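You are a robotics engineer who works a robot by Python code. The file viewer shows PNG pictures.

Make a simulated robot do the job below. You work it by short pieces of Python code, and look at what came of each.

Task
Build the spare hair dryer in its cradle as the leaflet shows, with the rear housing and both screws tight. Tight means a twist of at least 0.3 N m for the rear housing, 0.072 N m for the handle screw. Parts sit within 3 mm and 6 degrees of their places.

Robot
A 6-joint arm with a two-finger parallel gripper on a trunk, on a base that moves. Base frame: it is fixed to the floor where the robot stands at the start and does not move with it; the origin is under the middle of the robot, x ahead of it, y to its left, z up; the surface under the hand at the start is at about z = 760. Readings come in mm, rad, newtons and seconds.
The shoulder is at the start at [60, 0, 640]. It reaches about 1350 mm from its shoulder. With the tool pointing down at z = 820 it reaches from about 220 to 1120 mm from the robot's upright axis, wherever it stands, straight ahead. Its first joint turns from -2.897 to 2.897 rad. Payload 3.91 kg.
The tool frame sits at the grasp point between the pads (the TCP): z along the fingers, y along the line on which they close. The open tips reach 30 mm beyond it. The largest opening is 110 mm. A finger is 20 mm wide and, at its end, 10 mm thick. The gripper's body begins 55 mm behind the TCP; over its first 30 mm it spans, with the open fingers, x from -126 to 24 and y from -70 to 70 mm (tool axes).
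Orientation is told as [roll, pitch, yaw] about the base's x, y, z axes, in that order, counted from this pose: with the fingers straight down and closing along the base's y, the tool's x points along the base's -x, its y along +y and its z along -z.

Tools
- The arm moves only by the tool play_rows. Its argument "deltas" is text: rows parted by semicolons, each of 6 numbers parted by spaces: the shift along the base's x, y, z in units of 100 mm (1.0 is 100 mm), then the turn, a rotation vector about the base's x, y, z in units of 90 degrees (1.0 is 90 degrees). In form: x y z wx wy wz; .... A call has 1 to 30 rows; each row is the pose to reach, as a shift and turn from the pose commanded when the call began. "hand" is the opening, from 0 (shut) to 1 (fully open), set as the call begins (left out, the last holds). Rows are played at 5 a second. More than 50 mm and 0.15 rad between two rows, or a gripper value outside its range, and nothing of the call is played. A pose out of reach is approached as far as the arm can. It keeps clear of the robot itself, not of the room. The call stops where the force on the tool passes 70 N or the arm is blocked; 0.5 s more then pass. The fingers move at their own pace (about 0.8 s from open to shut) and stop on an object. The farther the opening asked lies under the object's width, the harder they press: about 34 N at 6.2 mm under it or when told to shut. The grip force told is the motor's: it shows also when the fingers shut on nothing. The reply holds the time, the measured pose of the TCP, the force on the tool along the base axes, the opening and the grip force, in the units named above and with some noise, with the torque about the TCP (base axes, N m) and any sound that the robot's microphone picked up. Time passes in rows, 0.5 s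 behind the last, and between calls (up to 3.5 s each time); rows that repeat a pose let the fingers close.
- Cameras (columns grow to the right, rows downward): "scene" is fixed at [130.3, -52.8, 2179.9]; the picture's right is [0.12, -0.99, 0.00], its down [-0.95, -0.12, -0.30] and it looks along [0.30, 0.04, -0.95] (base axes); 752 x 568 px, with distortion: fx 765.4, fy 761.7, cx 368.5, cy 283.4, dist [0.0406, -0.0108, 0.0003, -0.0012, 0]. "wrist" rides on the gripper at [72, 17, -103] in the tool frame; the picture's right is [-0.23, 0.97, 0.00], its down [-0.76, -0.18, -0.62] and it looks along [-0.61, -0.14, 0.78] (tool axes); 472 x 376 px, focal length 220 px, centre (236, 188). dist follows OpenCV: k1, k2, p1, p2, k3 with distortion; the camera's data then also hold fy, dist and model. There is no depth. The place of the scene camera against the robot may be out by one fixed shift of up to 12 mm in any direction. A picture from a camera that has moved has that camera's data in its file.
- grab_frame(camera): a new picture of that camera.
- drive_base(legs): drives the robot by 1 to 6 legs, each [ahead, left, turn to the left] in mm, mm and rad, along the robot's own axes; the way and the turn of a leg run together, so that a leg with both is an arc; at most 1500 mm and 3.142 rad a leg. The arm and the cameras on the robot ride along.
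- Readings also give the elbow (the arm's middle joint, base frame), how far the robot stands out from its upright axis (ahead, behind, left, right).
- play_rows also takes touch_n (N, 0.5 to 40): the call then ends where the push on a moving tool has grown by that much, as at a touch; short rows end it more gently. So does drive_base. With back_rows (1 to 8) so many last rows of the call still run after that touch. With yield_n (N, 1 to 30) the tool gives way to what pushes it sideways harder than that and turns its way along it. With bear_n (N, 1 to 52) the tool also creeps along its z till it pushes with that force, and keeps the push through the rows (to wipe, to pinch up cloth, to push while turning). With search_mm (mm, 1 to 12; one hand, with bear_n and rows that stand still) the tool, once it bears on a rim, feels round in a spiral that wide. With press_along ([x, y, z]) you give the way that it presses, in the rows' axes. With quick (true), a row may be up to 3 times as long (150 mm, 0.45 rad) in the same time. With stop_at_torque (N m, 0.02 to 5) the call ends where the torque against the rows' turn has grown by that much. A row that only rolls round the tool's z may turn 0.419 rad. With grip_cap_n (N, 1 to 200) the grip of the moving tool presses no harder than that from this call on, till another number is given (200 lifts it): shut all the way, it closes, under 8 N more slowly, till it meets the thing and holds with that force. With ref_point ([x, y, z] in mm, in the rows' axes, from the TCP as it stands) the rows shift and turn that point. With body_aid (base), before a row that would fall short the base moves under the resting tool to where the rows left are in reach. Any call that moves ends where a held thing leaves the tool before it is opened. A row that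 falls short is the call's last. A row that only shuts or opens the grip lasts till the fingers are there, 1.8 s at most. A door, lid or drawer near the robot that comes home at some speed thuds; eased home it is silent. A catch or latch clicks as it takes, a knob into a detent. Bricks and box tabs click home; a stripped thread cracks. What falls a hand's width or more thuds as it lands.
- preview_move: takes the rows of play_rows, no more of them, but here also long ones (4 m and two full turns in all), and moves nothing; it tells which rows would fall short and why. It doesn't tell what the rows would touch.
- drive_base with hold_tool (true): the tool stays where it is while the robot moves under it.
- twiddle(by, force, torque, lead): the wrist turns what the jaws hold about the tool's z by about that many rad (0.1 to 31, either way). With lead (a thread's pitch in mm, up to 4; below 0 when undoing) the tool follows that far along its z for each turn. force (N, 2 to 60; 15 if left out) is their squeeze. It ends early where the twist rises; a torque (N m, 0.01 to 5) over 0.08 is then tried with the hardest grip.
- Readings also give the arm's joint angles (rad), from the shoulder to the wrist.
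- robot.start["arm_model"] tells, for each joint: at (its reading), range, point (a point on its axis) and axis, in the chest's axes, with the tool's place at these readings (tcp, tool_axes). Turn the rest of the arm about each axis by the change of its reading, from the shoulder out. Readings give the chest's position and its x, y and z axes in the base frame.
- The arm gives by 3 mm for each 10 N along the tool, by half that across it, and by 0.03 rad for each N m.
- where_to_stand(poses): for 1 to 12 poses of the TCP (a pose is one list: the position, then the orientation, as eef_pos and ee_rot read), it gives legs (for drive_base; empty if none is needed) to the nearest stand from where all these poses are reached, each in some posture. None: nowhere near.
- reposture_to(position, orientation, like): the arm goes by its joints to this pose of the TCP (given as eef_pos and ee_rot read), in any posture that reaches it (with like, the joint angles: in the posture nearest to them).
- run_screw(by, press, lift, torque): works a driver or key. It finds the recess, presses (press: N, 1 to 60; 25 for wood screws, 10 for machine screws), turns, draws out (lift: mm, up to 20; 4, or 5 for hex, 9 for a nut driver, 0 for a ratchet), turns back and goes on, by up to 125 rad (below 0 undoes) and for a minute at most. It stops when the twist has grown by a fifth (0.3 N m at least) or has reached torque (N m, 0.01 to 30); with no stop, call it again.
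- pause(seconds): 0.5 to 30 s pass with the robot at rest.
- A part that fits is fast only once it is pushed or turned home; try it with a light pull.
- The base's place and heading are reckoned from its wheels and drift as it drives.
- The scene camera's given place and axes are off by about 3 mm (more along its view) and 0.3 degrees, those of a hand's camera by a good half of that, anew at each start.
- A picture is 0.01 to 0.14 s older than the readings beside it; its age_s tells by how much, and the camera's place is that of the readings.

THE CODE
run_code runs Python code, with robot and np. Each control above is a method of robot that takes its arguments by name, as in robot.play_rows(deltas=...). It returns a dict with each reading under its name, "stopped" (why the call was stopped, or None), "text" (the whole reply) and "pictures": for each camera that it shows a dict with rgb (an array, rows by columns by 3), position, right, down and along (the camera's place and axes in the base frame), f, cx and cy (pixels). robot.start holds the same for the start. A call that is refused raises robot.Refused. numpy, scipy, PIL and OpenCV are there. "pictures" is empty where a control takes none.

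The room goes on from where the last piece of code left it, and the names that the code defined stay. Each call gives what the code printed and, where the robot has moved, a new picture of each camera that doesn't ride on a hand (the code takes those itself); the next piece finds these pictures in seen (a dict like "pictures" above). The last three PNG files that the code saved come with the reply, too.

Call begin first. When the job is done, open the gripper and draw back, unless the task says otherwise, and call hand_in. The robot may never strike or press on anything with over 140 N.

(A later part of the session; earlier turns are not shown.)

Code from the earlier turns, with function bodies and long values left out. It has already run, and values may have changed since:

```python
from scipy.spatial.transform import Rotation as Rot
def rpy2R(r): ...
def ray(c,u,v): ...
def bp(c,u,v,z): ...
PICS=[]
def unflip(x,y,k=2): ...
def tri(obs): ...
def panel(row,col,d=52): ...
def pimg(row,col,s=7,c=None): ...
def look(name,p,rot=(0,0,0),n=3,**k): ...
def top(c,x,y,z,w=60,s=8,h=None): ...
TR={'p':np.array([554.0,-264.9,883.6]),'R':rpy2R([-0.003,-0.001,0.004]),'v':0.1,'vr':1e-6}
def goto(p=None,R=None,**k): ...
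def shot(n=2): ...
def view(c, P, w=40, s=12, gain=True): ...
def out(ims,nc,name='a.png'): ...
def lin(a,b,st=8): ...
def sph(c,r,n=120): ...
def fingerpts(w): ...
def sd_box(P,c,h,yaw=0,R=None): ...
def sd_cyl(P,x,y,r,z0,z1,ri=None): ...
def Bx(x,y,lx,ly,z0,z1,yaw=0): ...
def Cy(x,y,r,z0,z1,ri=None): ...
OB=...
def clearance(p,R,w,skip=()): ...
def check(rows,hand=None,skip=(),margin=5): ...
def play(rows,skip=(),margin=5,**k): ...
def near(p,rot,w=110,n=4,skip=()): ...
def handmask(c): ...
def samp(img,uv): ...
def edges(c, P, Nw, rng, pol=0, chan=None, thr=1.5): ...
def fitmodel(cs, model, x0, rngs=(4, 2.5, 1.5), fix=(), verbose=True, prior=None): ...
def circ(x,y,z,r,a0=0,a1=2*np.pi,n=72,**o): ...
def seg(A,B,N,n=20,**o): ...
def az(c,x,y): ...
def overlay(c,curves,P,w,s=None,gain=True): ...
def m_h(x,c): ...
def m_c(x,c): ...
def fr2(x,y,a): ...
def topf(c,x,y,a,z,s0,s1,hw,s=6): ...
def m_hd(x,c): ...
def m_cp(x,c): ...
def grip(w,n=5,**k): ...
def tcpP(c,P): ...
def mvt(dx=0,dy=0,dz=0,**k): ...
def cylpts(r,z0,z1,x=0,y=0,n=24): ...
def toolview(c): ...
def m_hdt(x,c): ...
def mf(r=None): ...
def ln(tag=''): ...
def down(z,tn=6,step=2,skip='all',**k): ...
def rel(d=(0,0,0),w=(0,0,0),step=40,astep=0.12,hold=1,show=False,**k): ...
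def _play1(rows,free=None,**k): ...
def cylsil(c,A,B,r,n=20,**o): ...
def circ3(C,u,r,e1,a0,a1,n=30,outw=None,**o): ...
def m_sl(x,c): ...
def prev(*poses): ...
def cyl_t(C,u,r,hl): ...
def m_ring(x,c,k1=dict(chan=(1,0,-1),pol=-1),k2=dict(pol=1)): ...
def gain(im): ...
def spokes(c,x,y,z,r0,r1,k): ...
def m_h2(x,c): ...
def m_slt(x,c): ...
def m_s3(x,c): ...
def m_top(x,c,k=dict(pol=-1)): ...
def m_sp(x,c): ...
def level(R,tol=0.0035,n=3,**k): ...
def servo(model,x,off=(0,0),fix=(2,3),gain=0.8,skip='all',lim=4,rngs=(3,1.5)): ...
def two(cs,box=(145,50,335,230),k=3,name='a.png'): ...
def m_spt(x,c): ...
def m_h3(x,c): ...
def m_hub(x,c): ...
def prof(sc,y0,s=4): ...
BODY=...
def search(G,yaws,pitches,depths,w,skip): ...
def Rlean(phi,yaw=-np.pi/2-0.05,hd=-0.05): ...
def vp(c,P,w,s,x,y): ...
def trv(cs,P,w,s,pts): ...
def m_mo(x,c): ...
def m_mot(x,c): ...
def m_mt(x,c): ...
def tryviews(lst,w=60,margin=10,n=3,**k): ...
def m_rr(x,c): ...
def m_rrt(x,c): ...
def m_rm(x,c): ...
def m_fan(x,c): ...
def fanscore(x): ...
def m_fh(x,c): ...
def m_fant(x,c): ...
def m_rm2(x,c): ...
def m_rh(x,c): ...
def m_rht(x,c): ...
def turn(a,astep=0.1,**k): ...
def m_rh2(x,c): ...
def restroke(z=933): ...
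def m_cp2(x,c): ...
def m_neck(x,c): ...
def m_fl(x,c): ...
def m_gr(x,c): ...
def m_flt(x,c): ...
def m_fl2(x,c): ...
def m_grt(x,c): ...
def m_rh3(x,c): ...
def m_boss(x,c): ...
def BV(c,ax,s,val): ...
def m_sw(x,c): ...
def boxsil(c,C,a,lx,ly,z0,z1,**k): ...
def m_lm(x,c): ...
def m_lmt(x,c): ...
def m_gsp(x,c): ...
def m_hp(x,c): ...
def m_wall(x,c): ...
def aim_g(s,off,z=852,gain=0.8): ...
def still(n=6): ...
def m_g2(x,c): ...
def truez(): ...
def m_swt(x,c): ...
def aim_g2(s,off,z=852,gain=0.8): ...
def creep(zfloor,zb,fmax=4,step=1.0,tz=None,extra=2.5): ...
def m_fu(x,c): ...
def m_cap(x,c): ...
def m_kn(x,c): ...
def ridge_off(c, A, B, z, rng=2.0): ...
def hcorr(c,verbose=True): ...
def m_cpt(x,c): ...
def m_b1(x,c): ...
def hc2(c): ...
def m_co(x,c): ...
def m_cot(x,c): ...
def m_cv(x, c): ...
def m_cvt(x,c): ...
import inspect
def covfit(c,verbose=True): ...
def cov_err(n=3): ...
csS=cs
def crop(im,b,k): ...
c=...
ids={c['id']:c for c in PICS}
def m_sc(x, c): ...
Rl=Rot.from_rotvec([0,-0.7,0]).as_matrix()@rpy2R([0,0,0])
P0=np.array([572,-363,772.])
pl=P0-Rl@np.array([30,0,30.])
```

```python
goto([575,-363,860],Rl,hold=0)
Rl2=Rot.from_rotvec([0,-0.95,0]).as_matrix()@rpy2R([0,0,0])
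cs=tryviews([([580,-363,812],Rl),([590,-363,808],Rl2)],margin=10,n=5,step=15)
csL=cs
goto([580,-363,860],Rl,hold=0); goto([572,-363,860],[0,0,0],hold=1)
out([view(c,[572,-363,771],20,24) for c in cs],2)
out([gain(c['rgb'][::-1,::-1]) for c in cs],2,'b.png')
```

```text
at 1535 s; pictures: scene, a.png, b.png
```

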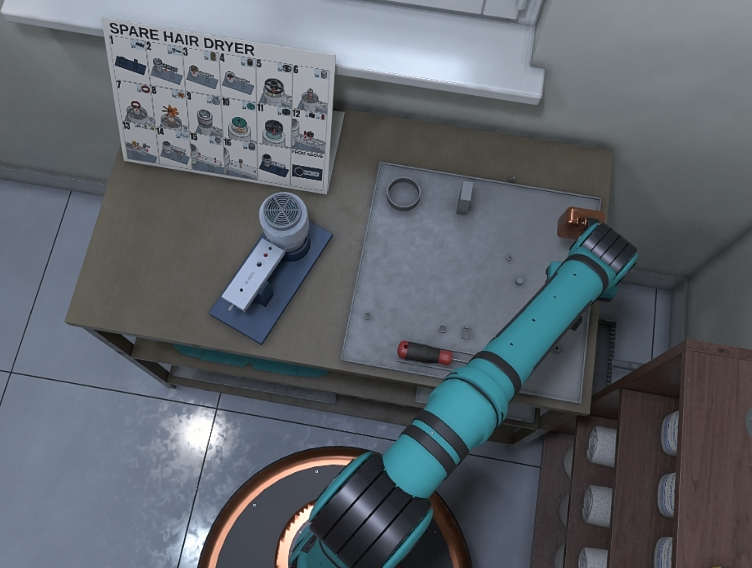

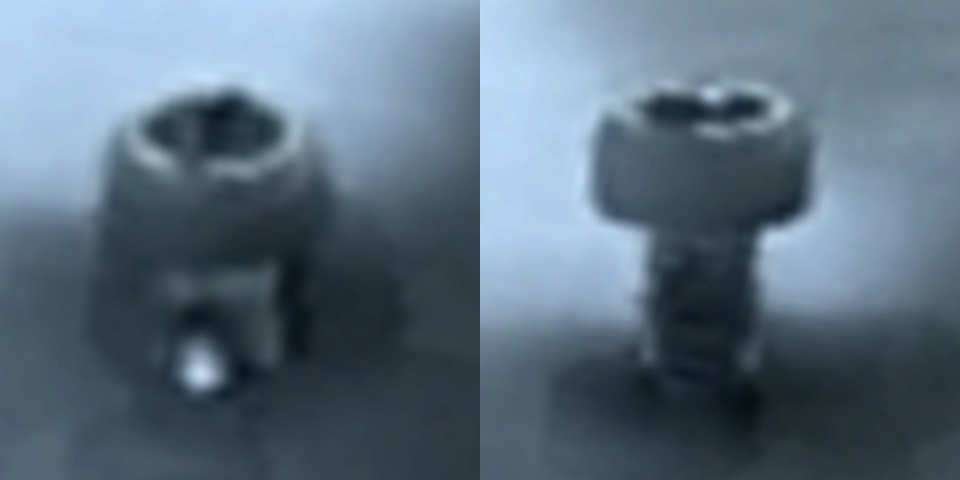

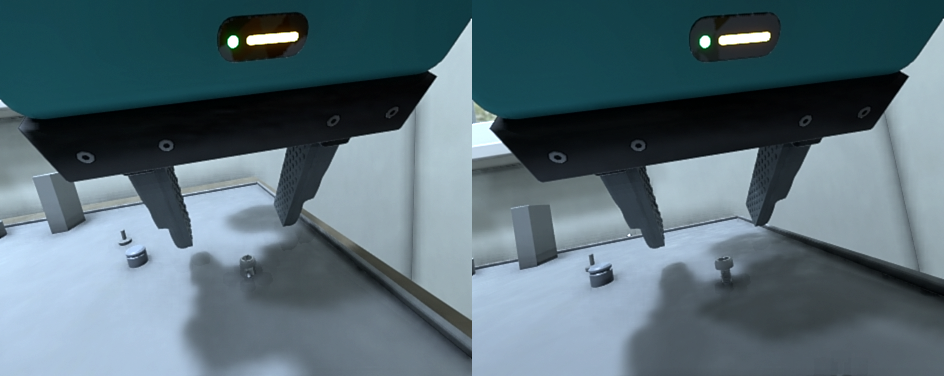

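```python
def Rl_(phi,yaw): return Rot.from_rotvec(-phi*np.array([-np.sin(yaw),np.cos(yaw),0])).as_matrix()@rpy2R([0,0,yaw])
RC=Rl_(0.38,-0.052); PC=np.array([835,-258.5,769.5])
for dz in (0,10,25):
    p=PC-RC@np.array([7,0,28.])+[0,0,dz]; print(p.round(1),near(p,RC,16,6))
print(BODY.min(0),BODY.max(0))
goto([640,-300,880],[0,0,0],hold=0)
goto([760,-258,870],RC,hold=1)
cs=tryviews([([790,-258,830],RC),([822,-258,820],RC),([815,-225,825],RC),([815,-290,825],RC)],margin=10,step=20)
csC2=cs
out([gain(c['rgb'][::-1,::-1]) for c in cs],2)
out([view(c,PC,30,12) for c in cs],4,'b.png')
```

```text
[ 831.1 -258.3  798.1] [('trim', 1.5, [10, 18, 26]), ('screwC', 2.5, [6, 8, 26]), ('tray', 3.3, [10, 18, 30]), ('sill', 4.4, [-127, -7, -107]), ('table', 6.5, [10, 8, 30]), ('hpost', 15.9, [25, 66, -55])]
[ 831.1 -258.3  808.1] [('sill', -5.6, [-127, -7, -107]), ('screwC', 5.3, [10, 8, 30]), ('trim', 6.3, [10, 18, 30]), ('tray', 11.0, [10, 18, 30]), ('table', 16.5, [10, 8, 30]), ('wall', 20.3, [-127, -37, -42])]
[ 831.1 -258.3  823.1] [('sill', -12.5, [-127, 37, -99]), ('screwC', 19.7, [10, 8, 30]), ('wall', 20.3, [-127, -37, -42]), ('trim', 20.7, [10, 18, 30]), ('tray', 25.7, [10, 18, 30]), ('table', 31.5, [10, 8, 30])]
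[-127.     -66.    -266.793] [ 98.877  66.    -42.   ]
skipped [822, -258, 820] would collide: {'sill': (np.float64(-4.1), array([-127.,   -7.,  -93.]), array([ 822., -258.,  820.]))}
skipped [815, -225, 825] would collide: {'sill': (np.float64(-0.1), array([-127.,   37.,  -85.]), array([ 815., -225.,  825.]))}
skipped [815, -290, 825] would collide: {'sill': (np.float64(-2.4), array([-127.,   22.,  -85.]), array([ 815., -290.,  825.]))}
at 1539 s; pictures: scene, a.png, b.png
```

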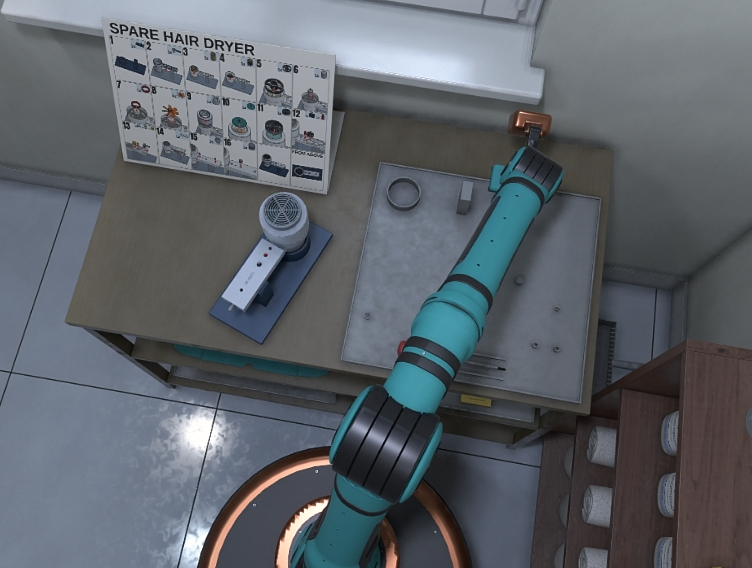

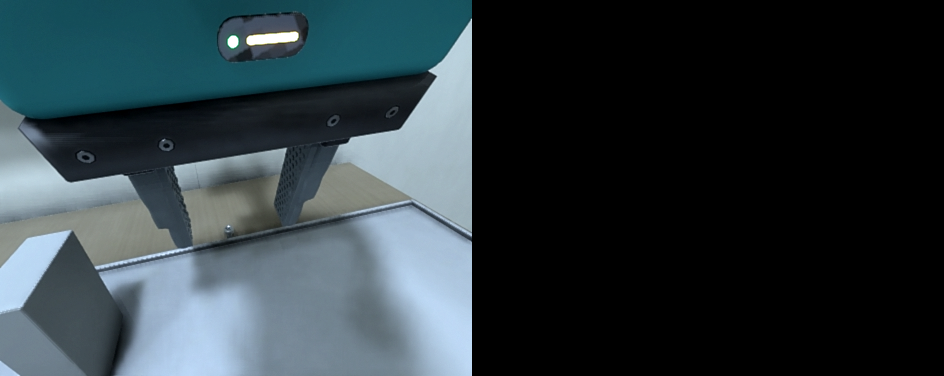

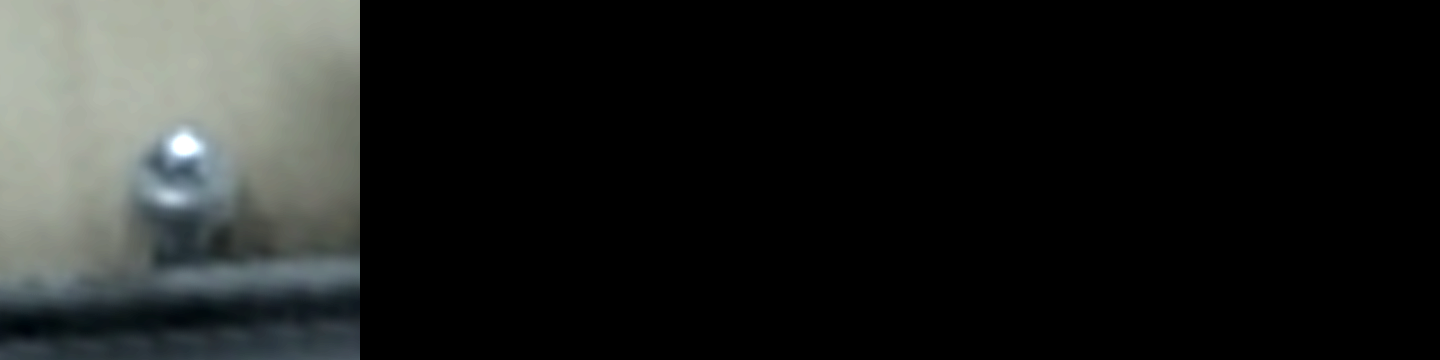

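```python
goto([740,-270,840],RC,hold=0)
goto([740,-280,850],[0,0,-0.8],hold=0)
for yw in (-0.6,-0.8,-1.0,-1.2,-1.4,-1.62,-2.0,-2.4,-2.8,-3.19):
    print(yw,[near([838,-258.5,z],[0,0,yw],16,3,skip=('screwC','tray','table','trim')) for z in (798,815)])
```

```text
-0.6 [[('wall', -11.9, [-127, 37, -107]), ('sill', 5.0, [-41, 40, -183]), ('hpost', 60.0, [86, 20, -95])], [('wall', -11.9, [-127, 37, -107]), ('sill', 9.0, [-64, 13, -142]), ('hpost', 75.3, [25, 33, -55])]]
-0.8 [[('wall', -2.5, [-127, 37, -107]), ('sill', 3.6, [-41, 40, -183]), ('hpost', 59.3, [86, 20, -95])], [('wall', -2.5, [-127, 37, -107]), ('sill', 11.7, [-33, 38, -169]), ('hpost', 75.9, [81, 16, -94])]]
-1.0 [[('sill', 4.4, [-41, 40, -183]), ('wall', 11.6, [-127, 37, -107]), ('hpost', 62.8, [87, 13, -96])], [('sill', 11.6, [-33, 38, -169]), ('wall', 11.6, [-127, 37, -107]), ('hpost', 78.7, [81, 16, -94])]]
-1.2 [[('sill', 4.7, [-25, 53, -187]), ('wall', 29.9, [-127, 37, -107]), ('hpost', 69.8, [80, 7, -98])], [('sill', 11.2, [-18, 49, -172]), ('wall', 29.9, [-127, 37, -107]), ('hpost', 78.6, [25, -24, -55])]]
-1.4 [[('sill', 4.3, [-12, 55, -181]), ('wall', 45.9, [-25, 66, -102]), ('hpost', 66.3, [25, -41, -55])], [('sill', 11.5, [-18, 49, -172]), ('wall', 45.9, [-25, 66, -102]), ('hpost', 72.8, [25, -41, -55])]]
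-1.62 [[('sill', 4.0, [7, 58, -184]), ('wall', 49.7, [-25, 66, -102]), ('hpost', 55.3, [25, -66, -55])], [('sill', 12.1, [10, 50, -170]), ('wall', 49.7, [-25, 66, -102]), ('hpost', 62.9, [25, -66, -55])]]
-2.0 [[('sill', 5.2, [18, 53, -179]), ('hpost', 35.8, [25, -66, -55]), ('wall', 45.3, [25, 66, -102])], [('sill', 6.9, [85, 25, -143]), ('wall', 45.3, [25, 66, -102]), ('hpost', 46.7, [25, -66, -55])]]
-2.4 [[('sill', 4.1, [36, 44, -182]), ('wall', 27.4, [91, 34, -113]), ('hpost', 36.2, [16, -66, -55])], [('sill', -9.0, [85, 25, -143]), ('wall', 27.4, [91, 34, -113]), ('hpost', 47.0, [16, -66, -55])]]
-2.8 [[('sill', 4.6, [50, 29, -186]), ('wall', 15.8, [97, 25, -111]), ('hpost', 33.8, [-25, -66, -55])], [('sill', -9.0, [75, 5, -143]), ('wall', 15.8, [97, 25, -111]), ('hpost', 45.2, [-25, -66, -55])]]
-3.19 [[('sill', 3.6, [58, -2, -184]), ('wall', 16.9, [98, 19, -115]), ('hpost', 39.3, [-97, -37, -42])], [('sill', -8.6, [75, 5, -143]), ('wall', 16.9, [98, 19, -115]), ('hpost', 44.8, [-97, -37, -42])]]
at 1542 s; pictures: scene
```

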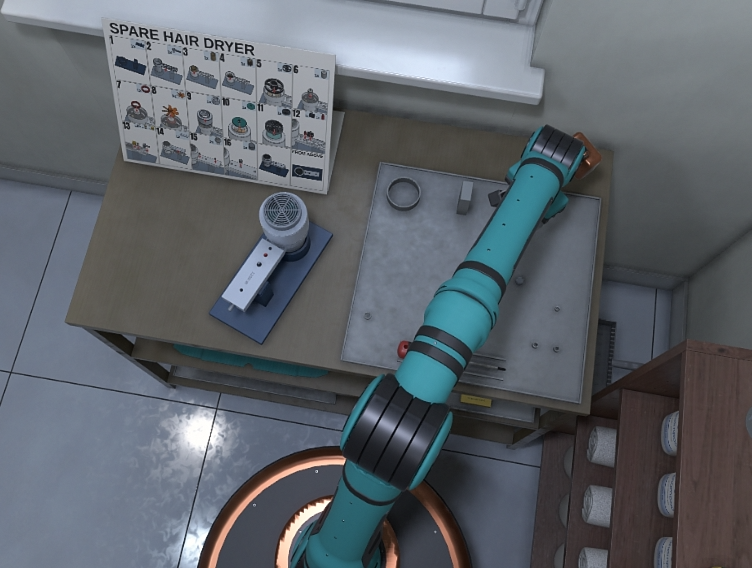

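```python
RY=rpy2R([0,0,-1.62])
goto([770,-290,850],RY,hold=0)
cs=tryviews([([815,-290,822],RY),([822,-258,820],RY),([820,-225,825],RY)],margin=12,step=20,n=4)
csC3=cs
goto([800,-270,830],RY,hold=1)
out([gain(c['rgb'][::-1,::-1]) for c in cs],2)
out([view(c,PC,40,10) for c in cs]+[top(c,838,-258.5,771,20,10) if False else view(csC2[0],PC,40,10)],4,'b.png')
```

```text
at 1548 s; pictures: scene, a.png, b.png
```

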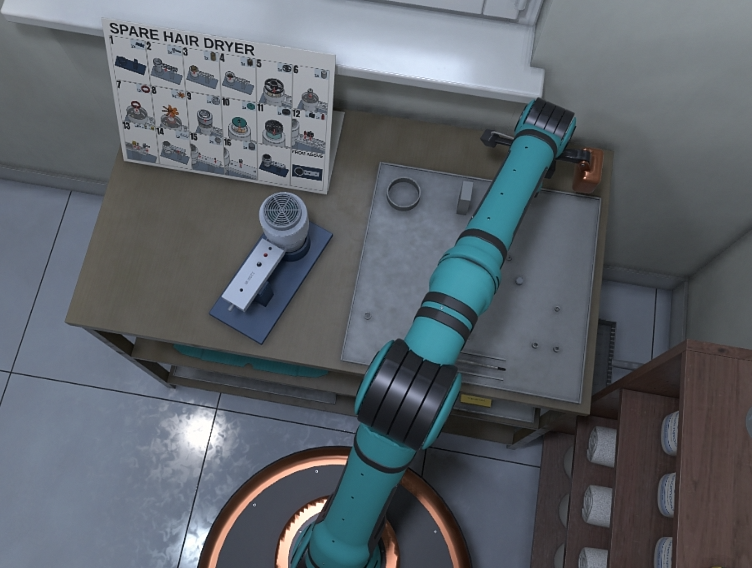

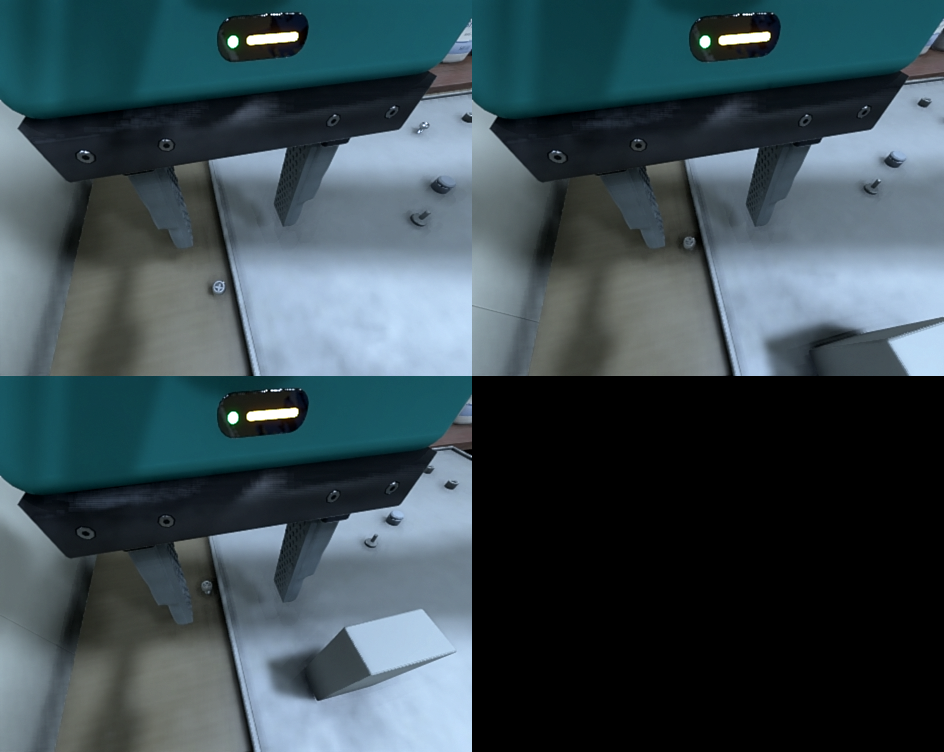

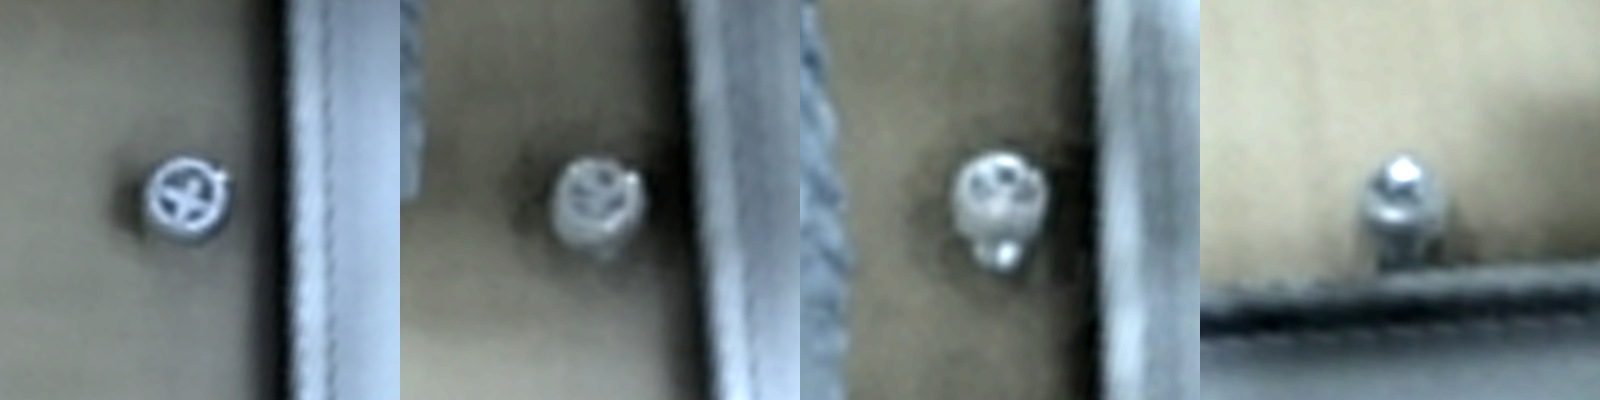

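```python
cs=csC3+csC2
P=trv(cs,PC,40,10,[(185,196),(598,190),(999,182),(1403,180)]); print(P)
# rim outer top edge and inner top edge: rays in each view
def rimfit(pts):
    # line x=a+b*(y+258.5), z=z0 ; pts list of (cam,pixel)
    def r(v):
        o=[]
        for c,uv in pts:
            d=ray(c,uv) if False else None
        return o
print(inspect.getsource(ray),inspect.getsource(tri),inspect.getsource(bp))
out([gain(top(c,830,-258.5,z,50,8)) for z in (768,771) for c in cs],4)
```

```text
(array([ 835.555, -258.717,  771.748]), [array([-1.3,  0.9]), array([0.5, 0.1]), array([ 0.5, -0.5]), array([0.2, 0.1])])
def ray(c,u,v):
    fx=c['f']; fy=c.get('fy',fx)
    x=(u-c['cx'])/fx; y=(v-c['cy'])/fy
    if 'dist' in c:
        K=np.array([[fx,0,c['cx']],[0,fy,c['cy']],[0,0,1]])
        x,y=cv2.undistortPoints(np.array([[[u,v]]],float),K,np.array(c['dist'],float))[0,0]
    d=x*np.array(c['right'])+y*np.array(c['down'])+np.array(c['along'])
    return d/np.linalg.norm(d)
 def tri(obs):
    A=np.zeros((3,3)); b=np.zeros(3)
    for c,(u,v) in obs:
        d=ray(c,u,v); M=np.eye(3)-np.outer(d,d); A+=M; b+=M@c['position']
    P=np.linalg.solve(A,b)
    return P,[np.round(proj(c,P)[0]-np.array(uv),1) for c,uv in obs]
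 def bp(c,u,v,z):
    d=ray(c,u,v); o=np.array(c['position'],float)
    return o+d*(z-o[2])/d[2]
at 1548 s; pictures: a.png
```

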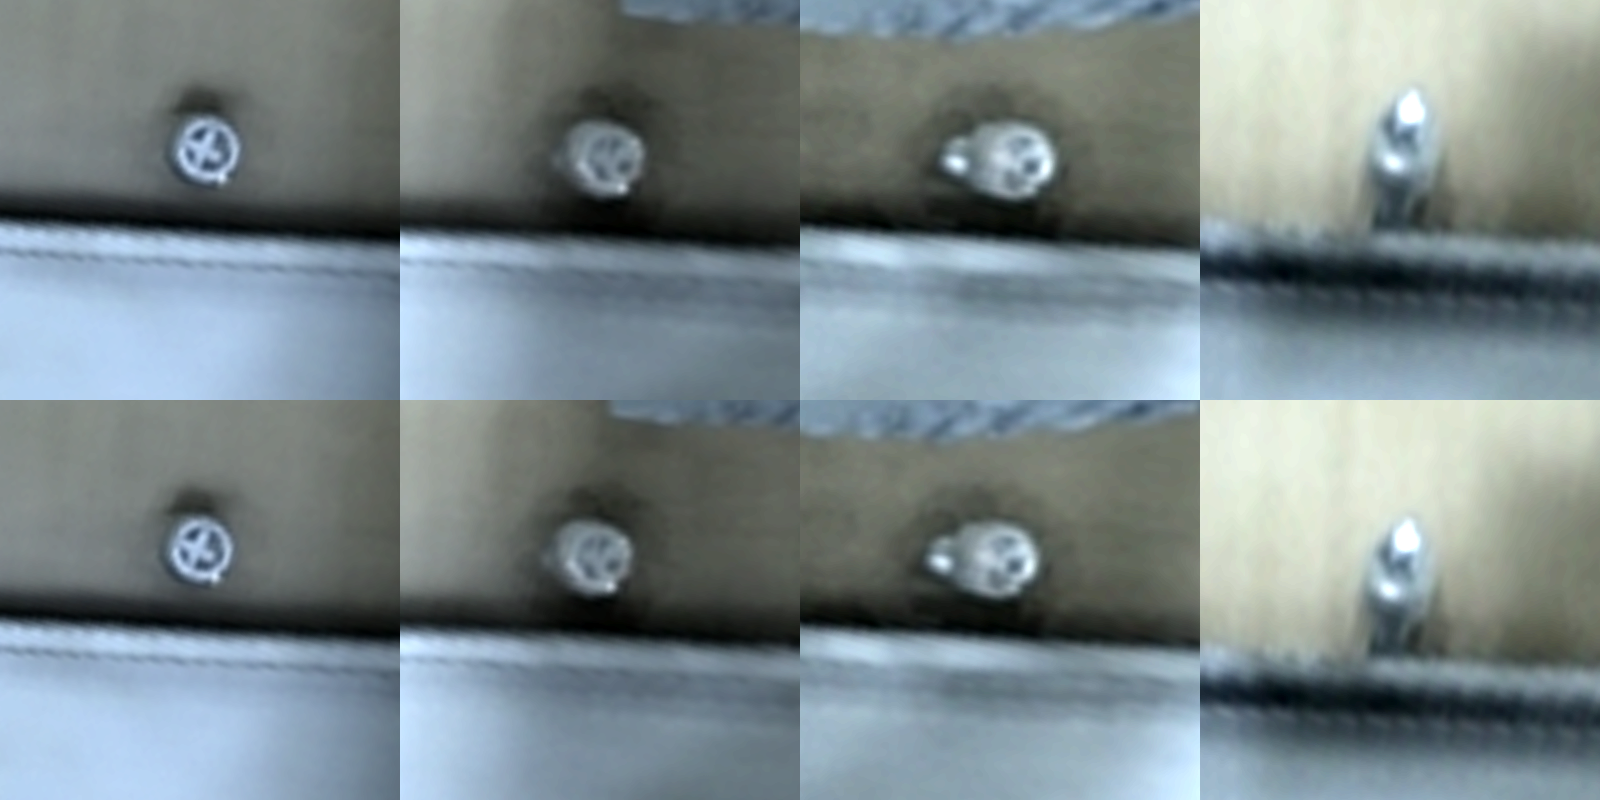

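```python
SC=np.array([835.5,-258.7,771.7])
nr=np.array([np.cos(-0.045),np.sin(-0.045),0])
pr=SC-nr*11.8; OB['trim_old']=OB.get('trim_old',OB['trim']); trim_old=OB.pop('trim_old')
OB['trim']=Bx(pr[0],pr[1],3.6,300,760,768.5,-0.045)
# show the sill model
for q in ([900,-258,965],[890,-258,965],[920,-280,965],[920,-300,965],[920,-258,940],[920,-258,990]): print(q,OB['sill'](np.array([q],float)).round(1),end='; ')
print()
for phi in (0.15,0.2,0.25,0.3,0.35):
    for dl in (0,0.2,0.3,0.4):
        R=Rl_(phi,-0.045-dl); p=SC+[0,0,-4.5]-R@np.array([6.5,0,29.5])
        cl=clearance(p,R,14,('screwC',)); cl2=clearance(p+[0,0,12],R,14,('screwC',))
        print(phi,dl,{k:round(float(cl[k][0]),1) for k in ('sill','wall','trim','tray','table')},'up12 sill',round(float(cl2['sill'][0]),1))
im=seen['scene']['rgb']; out([crop(im,(470,50,630,220),6)],1)
```

```text
[900, -258, 965] [-0.2]; [890, -258, 965] [9.8]; [920, -280, 965] [3.9]; [920, -300, 965] [23.8]; [920, -258, 940] [9.]; [920, -258, 990] [9.]; 
0.15 0 {'sill': -5.6, 'wall': -3.3, 'trim': 6.2, 'tray': 2.3, 'table': 6.2} up12 sill -15.8
0.15 0.2 {'sill': -5.6, 'wall': -7.8, 'trim': 3.2, 'tray': 0.2, 'table': 6.2} up12 sill -12.8
0.15 0.3 {'sill': -4.2, 'wall': -8.5, 'trim': 1.7, 'tray': 0.2, 'table': 6.2} up12 sill -7.2
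0.15 0.4 {'sill': -0.9, 'wall': -7.9, 'trim': 0.3, 'tray': 0.2, 'table': 6.2} up12 sill -1.8
0.2 0 {'sill': -10.0, 'wall': 1.4, 'trim': 6.0, 'tray': 2.3, 'table': 6.0} up12 sill -10.6
0.2 0.2 {'sill': -10.0, 'wall': -3.2, 'trim': 3.0, 'tray': 0.0, 'table': 6.0} up12 sill -11.1
0.2 0.3 {'sill': -7.1, 'wall': -4.0, 'trim': 1.8, 'tray': 0.0, 'table': 6.0} up12 sill -7.1
0.2 0.4 {'sill': -1.1, 'wall': -3.6, 'trim': 0.3, 'tray': 0.0, 'table': 6.0} up12 sill -2.4
0.25 0 {'sill': -9.1, 'wall': 6.4, 'trim': 5.9, 'tray': 2.4, 'table': 5.8} up12 sill -12.0
0.25 0.2 {'sill': -10.8, 'wall': 1.7, 'trim': 2.7, 'tray': -0.2, 'table': 5.8} up12 sill -13.7
0.25 0.3 {'sill': -7.2, 'wall': 0.7, 'trim': 1.5, 'tray': -0.2, 'table': 5.8} up12 sill -6.3
0.25 0.4 {'sill': -1.0, 'wall': 1.0, 'trim': 0.4, 'tray': -0.2, 'table': 5.8} up12 sill -2.3
0.3 0 {'sill': -2.7, 'wall': 11.6, 'trim': 5.7, 'tray': 2.5, 'table': 5.7} up12 sill -6.2
0.3 0.2 {'sill': -4.5, 'wall': 6.8, 'trim': 2.5, 'tray': -0.3, 'table': 5.7} up12 sill -7.1
0.3 0.3 {'sill': -4.5, 'wall': 5.8, 'trim': 1.3, 'tray': -0.3, 'table': 5.7} up12 sill -7.1
0.3 0.4 {'sill': -2.2, 'wall': 5.9, 'trim': 0.4, 'tray': -0.3, 'table': 5.7} up12 sill -2.2
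0.35 0 {'sill': 3.2, 'wall': 17.1, 'trim': 5.6, 'tray': 2.6, 'table': 5.5} up12 sill -4.2
0.35 0.2 {'sill': 1.8, 'wall': 12.2, 'trim': 2.4, 'tray': -0.5, 'table': 5.5} up12 sill -4.2
0.35 0.3 {'sill': 1.8, 'wall': 11.1, 'trim': 1.0, 'tray': -0.5, 'table': 5.5} up12 sill -4.2
0.35 0.4 {'sill': 2.1, 'wall': 11.0, 'trim': 0.5, 'tray': -0.5, 'table': 5.5} up12 sill -4.2
at 1548 s; pictures: a.png
```

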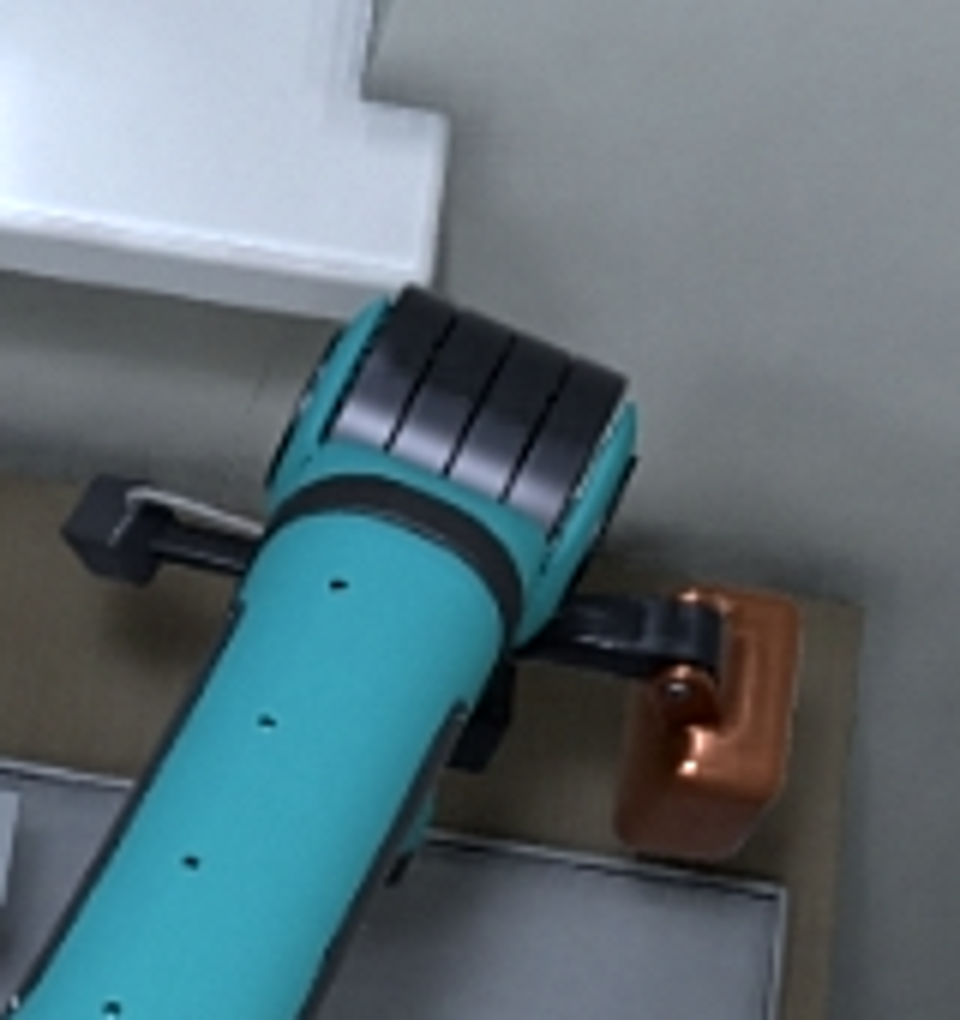

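```python
RC=Rl_(0.6,-0.045)
def pC(zc,dx=-1.0): return np.array([SC[0],SC[1],zc])+nr*dx-RC@np.array([10,0,30.])
for zc in (765.7,778,790): print(zc,pC(zc).round(1),near(pC(zc),RC,20,6,skip=('screwC',)))
OB['screwC']=Cy(SC[0],SC[1],4.7,760,772)
goto([740,-285,850],RY,hold=0)
goto([740,-285,850],[0,0,-0.045],hold=0)
goto([750,-270,835],RC,hold=0)
grip(20,4)
goto(pC(783)-nr*30,RC,hold=1,margin=8)
goto(pC(779),RC,step=10,hold=2,margin=4,touch_n=6); level(RC); ln()
def m_scC(x,c,k=dict(chan=(1,0,-1),pol=1,thr=1.0)):
    a=az(c,x[0],x[1])
    return cylsil(c,[x[0],x[1],x[2]-4.2],[x[0],x[1],x[2]-1.2],4.6,5,**k)+[circ(x[0],x[1],x[2]-0.5,4.1,a-1.0,a+1.1,n=8,**k)]+cylsil(c,[x[0],x[1],x[2]-9],[x[0],x[1],x[2]-7],2.4,3,**k)
c=shot(5); x=fitmodel([c],m_scC,SC,fix=(0,),rngs=(3,1.5)); print(tcpP(c,x))
out([overlay(c,m_scC(x,c),SC+[0,0,3],40),view(c,SC+[0,0,3],40,12)],2)
```

```text
765.7 [ 825.8 -258.3  796.1] [('tray', 3.8, [10, 20, 26]), ('table', 5.7, [10, 10, 30]), ('trim', 5.9, [10, -20, 22]), ('hpost', 11.8, [25, 66, -64]), ('sill', 20.3, [-127, -7, -85]), ('wall', 46.6, [-127, -37, -42])]
778 [ 825.8 -258.3  808.4] [('tray', 12.9, [10, 20, 30]), ('hpost', 12.9, [25, 66, -55]), ('trim', 13.1, [10, 20, 30]), ('sill', 13.8, [-127, -7, -70]), ('table', 18.0, [10, 10, 30]), ('wall', 46.6, [-127, -37, -42])]
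790 [ 825.8 -258.3  820.4] [('sill', 6.6, [-127, -7, -63]), ('hpost', 20.6, [25, 66, -55]), ('trim', 23.3, [10, 20, 30]), ('tray', 24.4, [10, 20, 30]), ('table', 30.0, [10, 10, 30]), ('wall', 46.6, [-127, -37, -42])]
 cmd [ 825.8 -258.2  809.4] pos [ 825.5 -257.7  810.1] rot [-0.005 -0.603 -0.042] F [-0.3 -0.2 -0.2] T [0.01 0.01 0.04] w 20.1 
fit [ 835.5   -257.5    771.604] n [22] mad [0.15]
[13.311  1.389 36.697]
at 1561 s; pictures: scene, a.png
```

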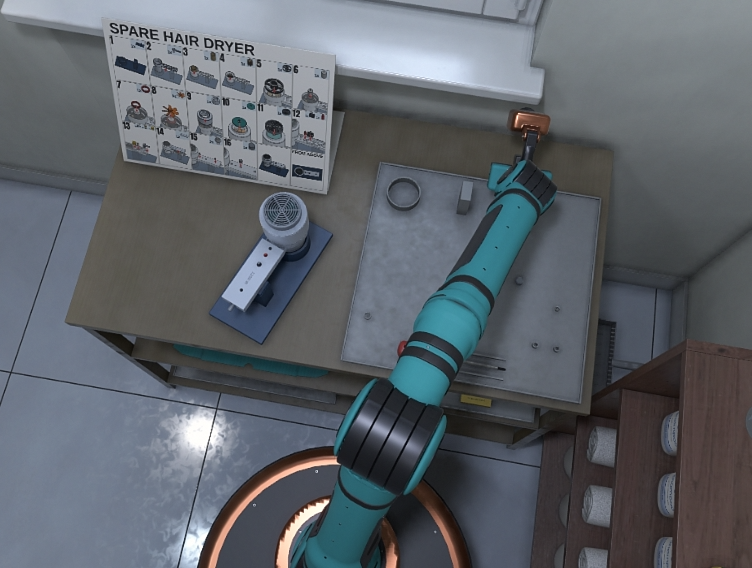

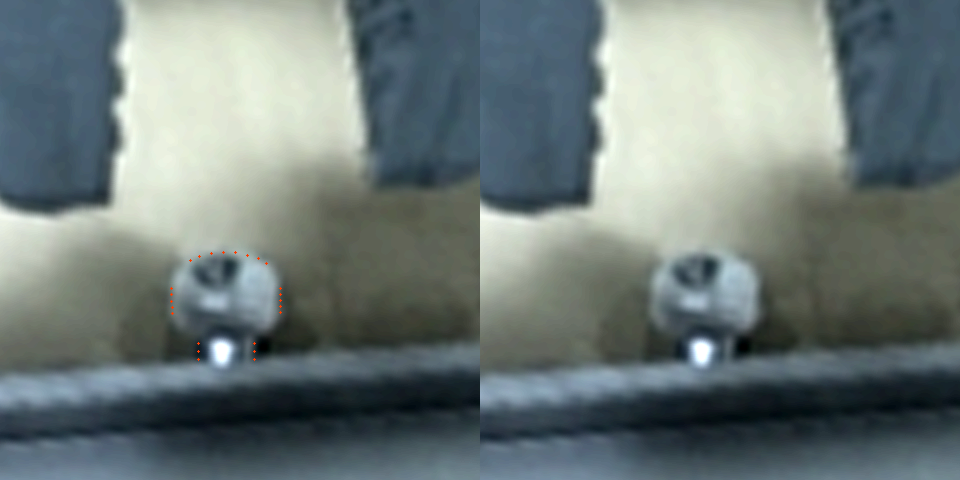

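```python
mvt(0,1.6,0,skip='all',hold=2)
r=rel([0,0,-8],step=2,hold=3,touch_n=4,skip='all'); ln()
c=shot(5); x=fitmodel([c],m_scC,x,fix=(0,),rngs=(2,1.5)); print(tcpP(c,x)); c1=c
print('corner rel screw top',(c['tp']+c['tR']@np.array([10,0,30])-x).round(2))
out([overlay(c,m_scC(x,c),SC+[0,0,3],40),view(c,SC+[0,0,3],40,12)],2)
```

```text
cmd [ 826.  -256.6  801.2] pos [ 825.7 -256.5  800.1] rot [-0.005 -0.603 -0.042] F [-0.2 -0.6  0.3] T [-0.01  0.02  0.03] w 20.1 
fit [ 835.5   -258.128  771.379] n [22] mad [0.16]
[ 8.663 -1.264 29.974]
corner rel screw top [-1.03  1.31 -0.79]
at 1563 s; pictures: scene, a.png
```

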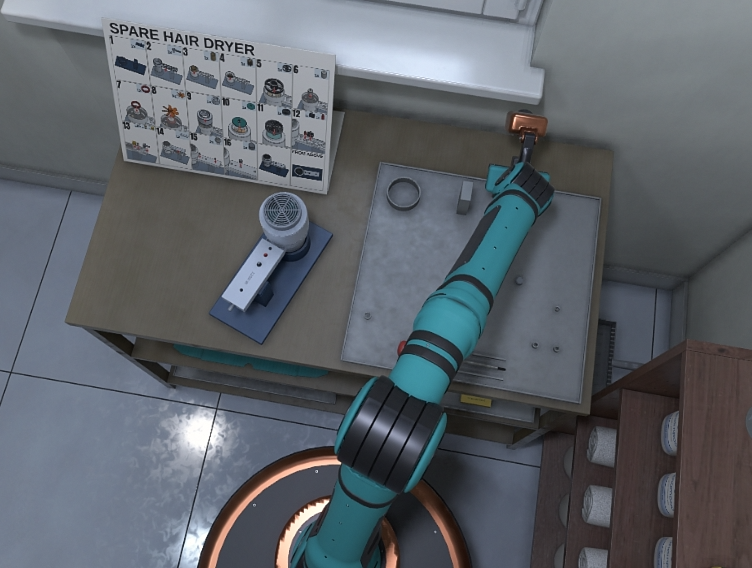

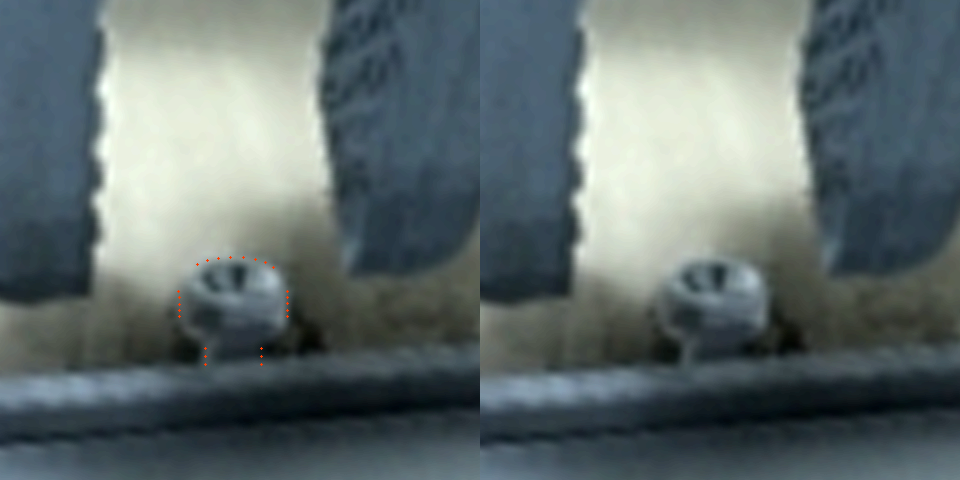

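```python
mvt(0,-0.7,0,skip='all',hold=1)
r=rel([0,0,-5.2],step=1.5,hold=3,touch_n=4,skip='all'); ln()
c=shot(5); x=fitmodel([c],m_scC,x,fix=(0,),rngs=(2,1.5)); print(tcpP(c,x)); c1=c
print('corner rel screw top',(c['tp']+c['tR']@np.array([10,0,30])-x).round(2))
out([overlay(c,m_scC(x,c),SC+[0,0,3],40),view(c,SC+[0,0,3],40,12)],2)
```

```text
cmd [ 826.1 -257.1  796.2] pos [ 826.7 -255.9  797.2] rot [-0.005 -0.603 -0.042] F [ 0.  -0.4  0.4] T [ 0.01  0.01 -0.02] w 20.1 
fit [ 835.5   -257.756  772.21 ] n [24] mad [0.25]
[ 6.441 -0.923 25.302]
corner rel screw top [-0.23  0.91 -5.89]
at 1565 s; pictures: scene, a.png
```

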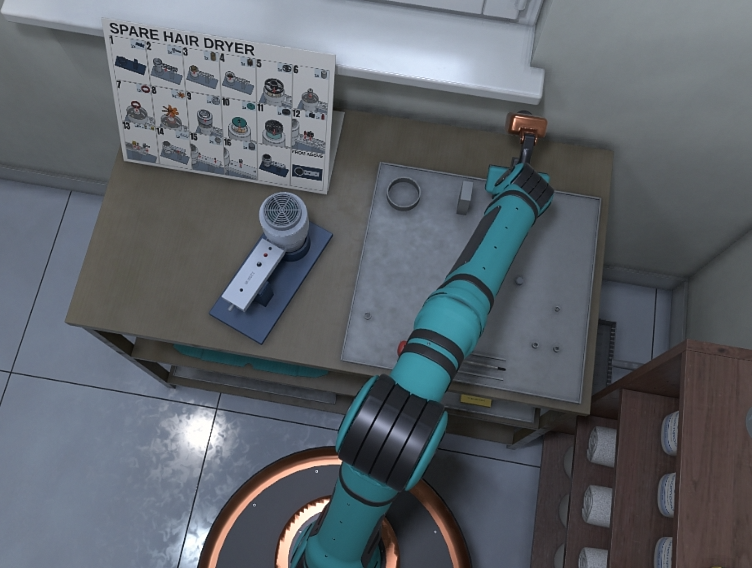

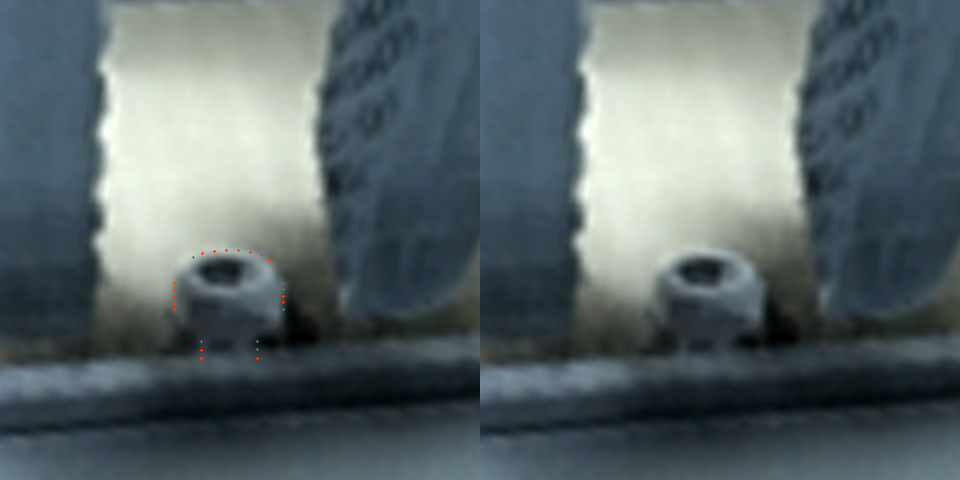

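```python
rel(TR['R']@np.array([0,-0.6,0])+[0,0,-0.9]-nr*0.5,skip='all',hold=3,touch_n=4); ln()
c0=shot(4); x0=fitmodel([c0],m_scC,x,fix=(0,),rngs=(2,1.5)); print(tcpP(c0,x0),'corner rel screw top',(c0['tp']+c0['tR']@np.array([10,0,30])-x0).round(2))
grip(0,12,grip_cap_n=7); ln()
c=shot(5)
out([view(c0,SC+[0,0,3],40,12),view(c,SC+[0,0,3],40,12)],2)
```

```text
cmd [ 825.5 -257.7  795.3] pos [ 825.4 -258.   795.6] rot [-0.005 -0.603 -0.042] F [-0.1 -0.  -0. ] T [ 0.   -0.01 -0.01] w 20.1 
fit [ 835.5   -258.425  771.439] n [22] mad [0.1]
[ 5.273  0.069 25.311] corner rel screw top [-1.24 -0.04 -6.54]
 cmd [ 825.5 -257.7  795.3] pos [ 825.4 -258.3  795.4] rot [-0.004 -0.602 -0.044] F [0.5 0.  1.3] T [ 0.   -0.04 -0.01] w 8.5
at 1570 s; pictures: scene, a.png
```

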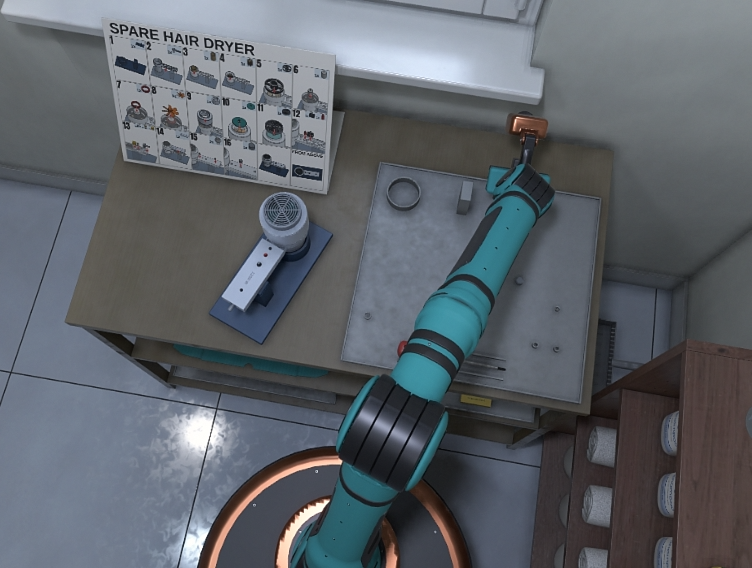

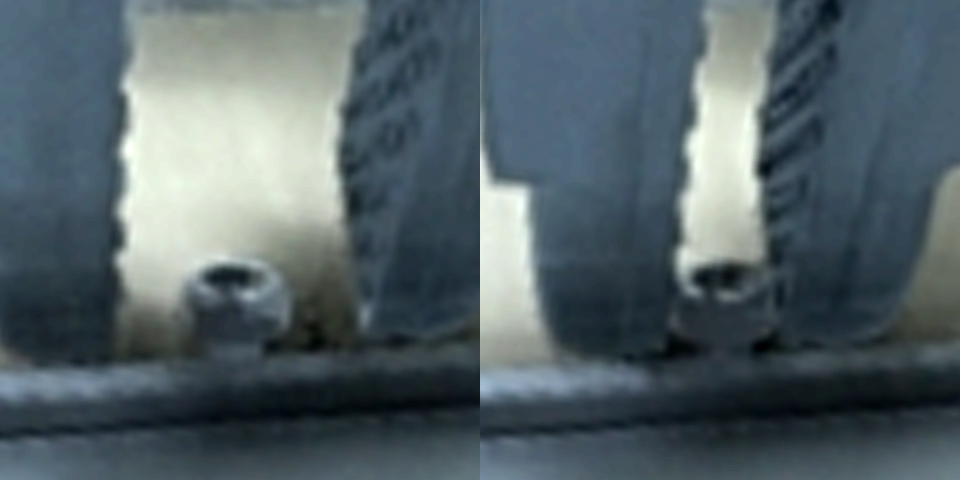

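```python
grip(0,5,grip_cap_n=12); ln()
rel([0,0,14],step=3,hold=2,skip='all'); ln()
del OB['screwC']
c=shot(5); Ph=c['tp']+c['tR']@np.array([5.3,0,25.3])
out([view(c,Ph-[0,0,4],30,16)],1)
```

```text
cmd [ 825.5 -257.7  795.3] pos [ 825.1 -258.2  795.4] rot [-0.002 -0.602 -0.044] F [ 0.5 -0.1  2.1] T [ 0.01 -0.04  0.01] w 8.1 
 cmd [ 825.6 -257.7  809.3] pos [ 826.3 -257.1  809.3] rot [-0.003 -0.599 -0.048] F [-0.2 -0.   0.2] T [ 0.03 -0.02  0.01] w 8.1
at 1572 s; pictures: scene, a.png
```

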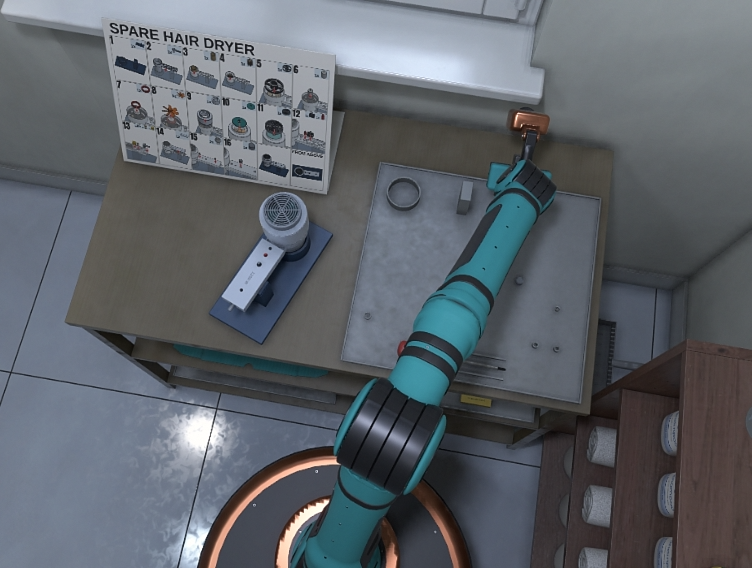

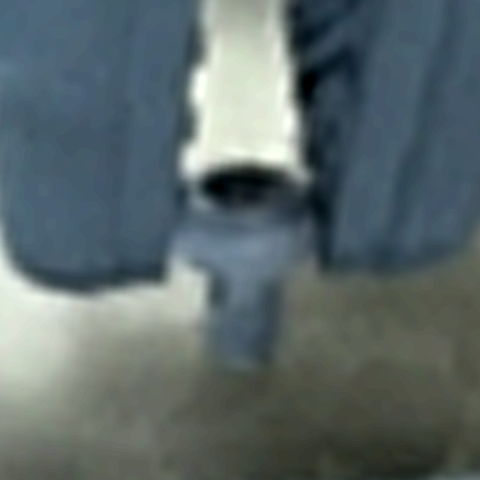

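```python
cH=c
rel([0,0,3],skip='all',hold=0)
goto(TR['p']-nr*70+[0,-8,0],step=20,hold=0,margin=5)
goto([700,-310,870],RC,step=25,hold=1)
def m_ne(x,c):
    a=az(c,x[0],x[1]); return [circ(x[0],x[1],x[2],x[3],n=30,thr=5),circ(x[0],x[1],x[2],x[4],n=20,pol=1,thr=3)]
cs=[csS[0],csS[2],csS[3]]
N1=fitmodel(cs,m_ne,[495,-325,772,5.7,3.8],rngs=(4,2,1.5)); N2=fitmodel(cs,m_ne,[493,-365,772,5.7,3.8],rngs=(4,2,1.5))
out([overlay(c,m_ne(N,c),N[:3],24,15) for N in (N1,N2) for c in cs],3)
```

```text
fit [ 495.619 -326.014  771.311    5.027    3.202] n [44, 46, 48] mad [0.32, 0.3, 0.29]
fit [ 493.693 -366.11   772.116    5.098    2.694] n [46, 50, 45] mad [0.41, 0.39, 0.51]
at 1576 s; pictures: scene, a.png
```

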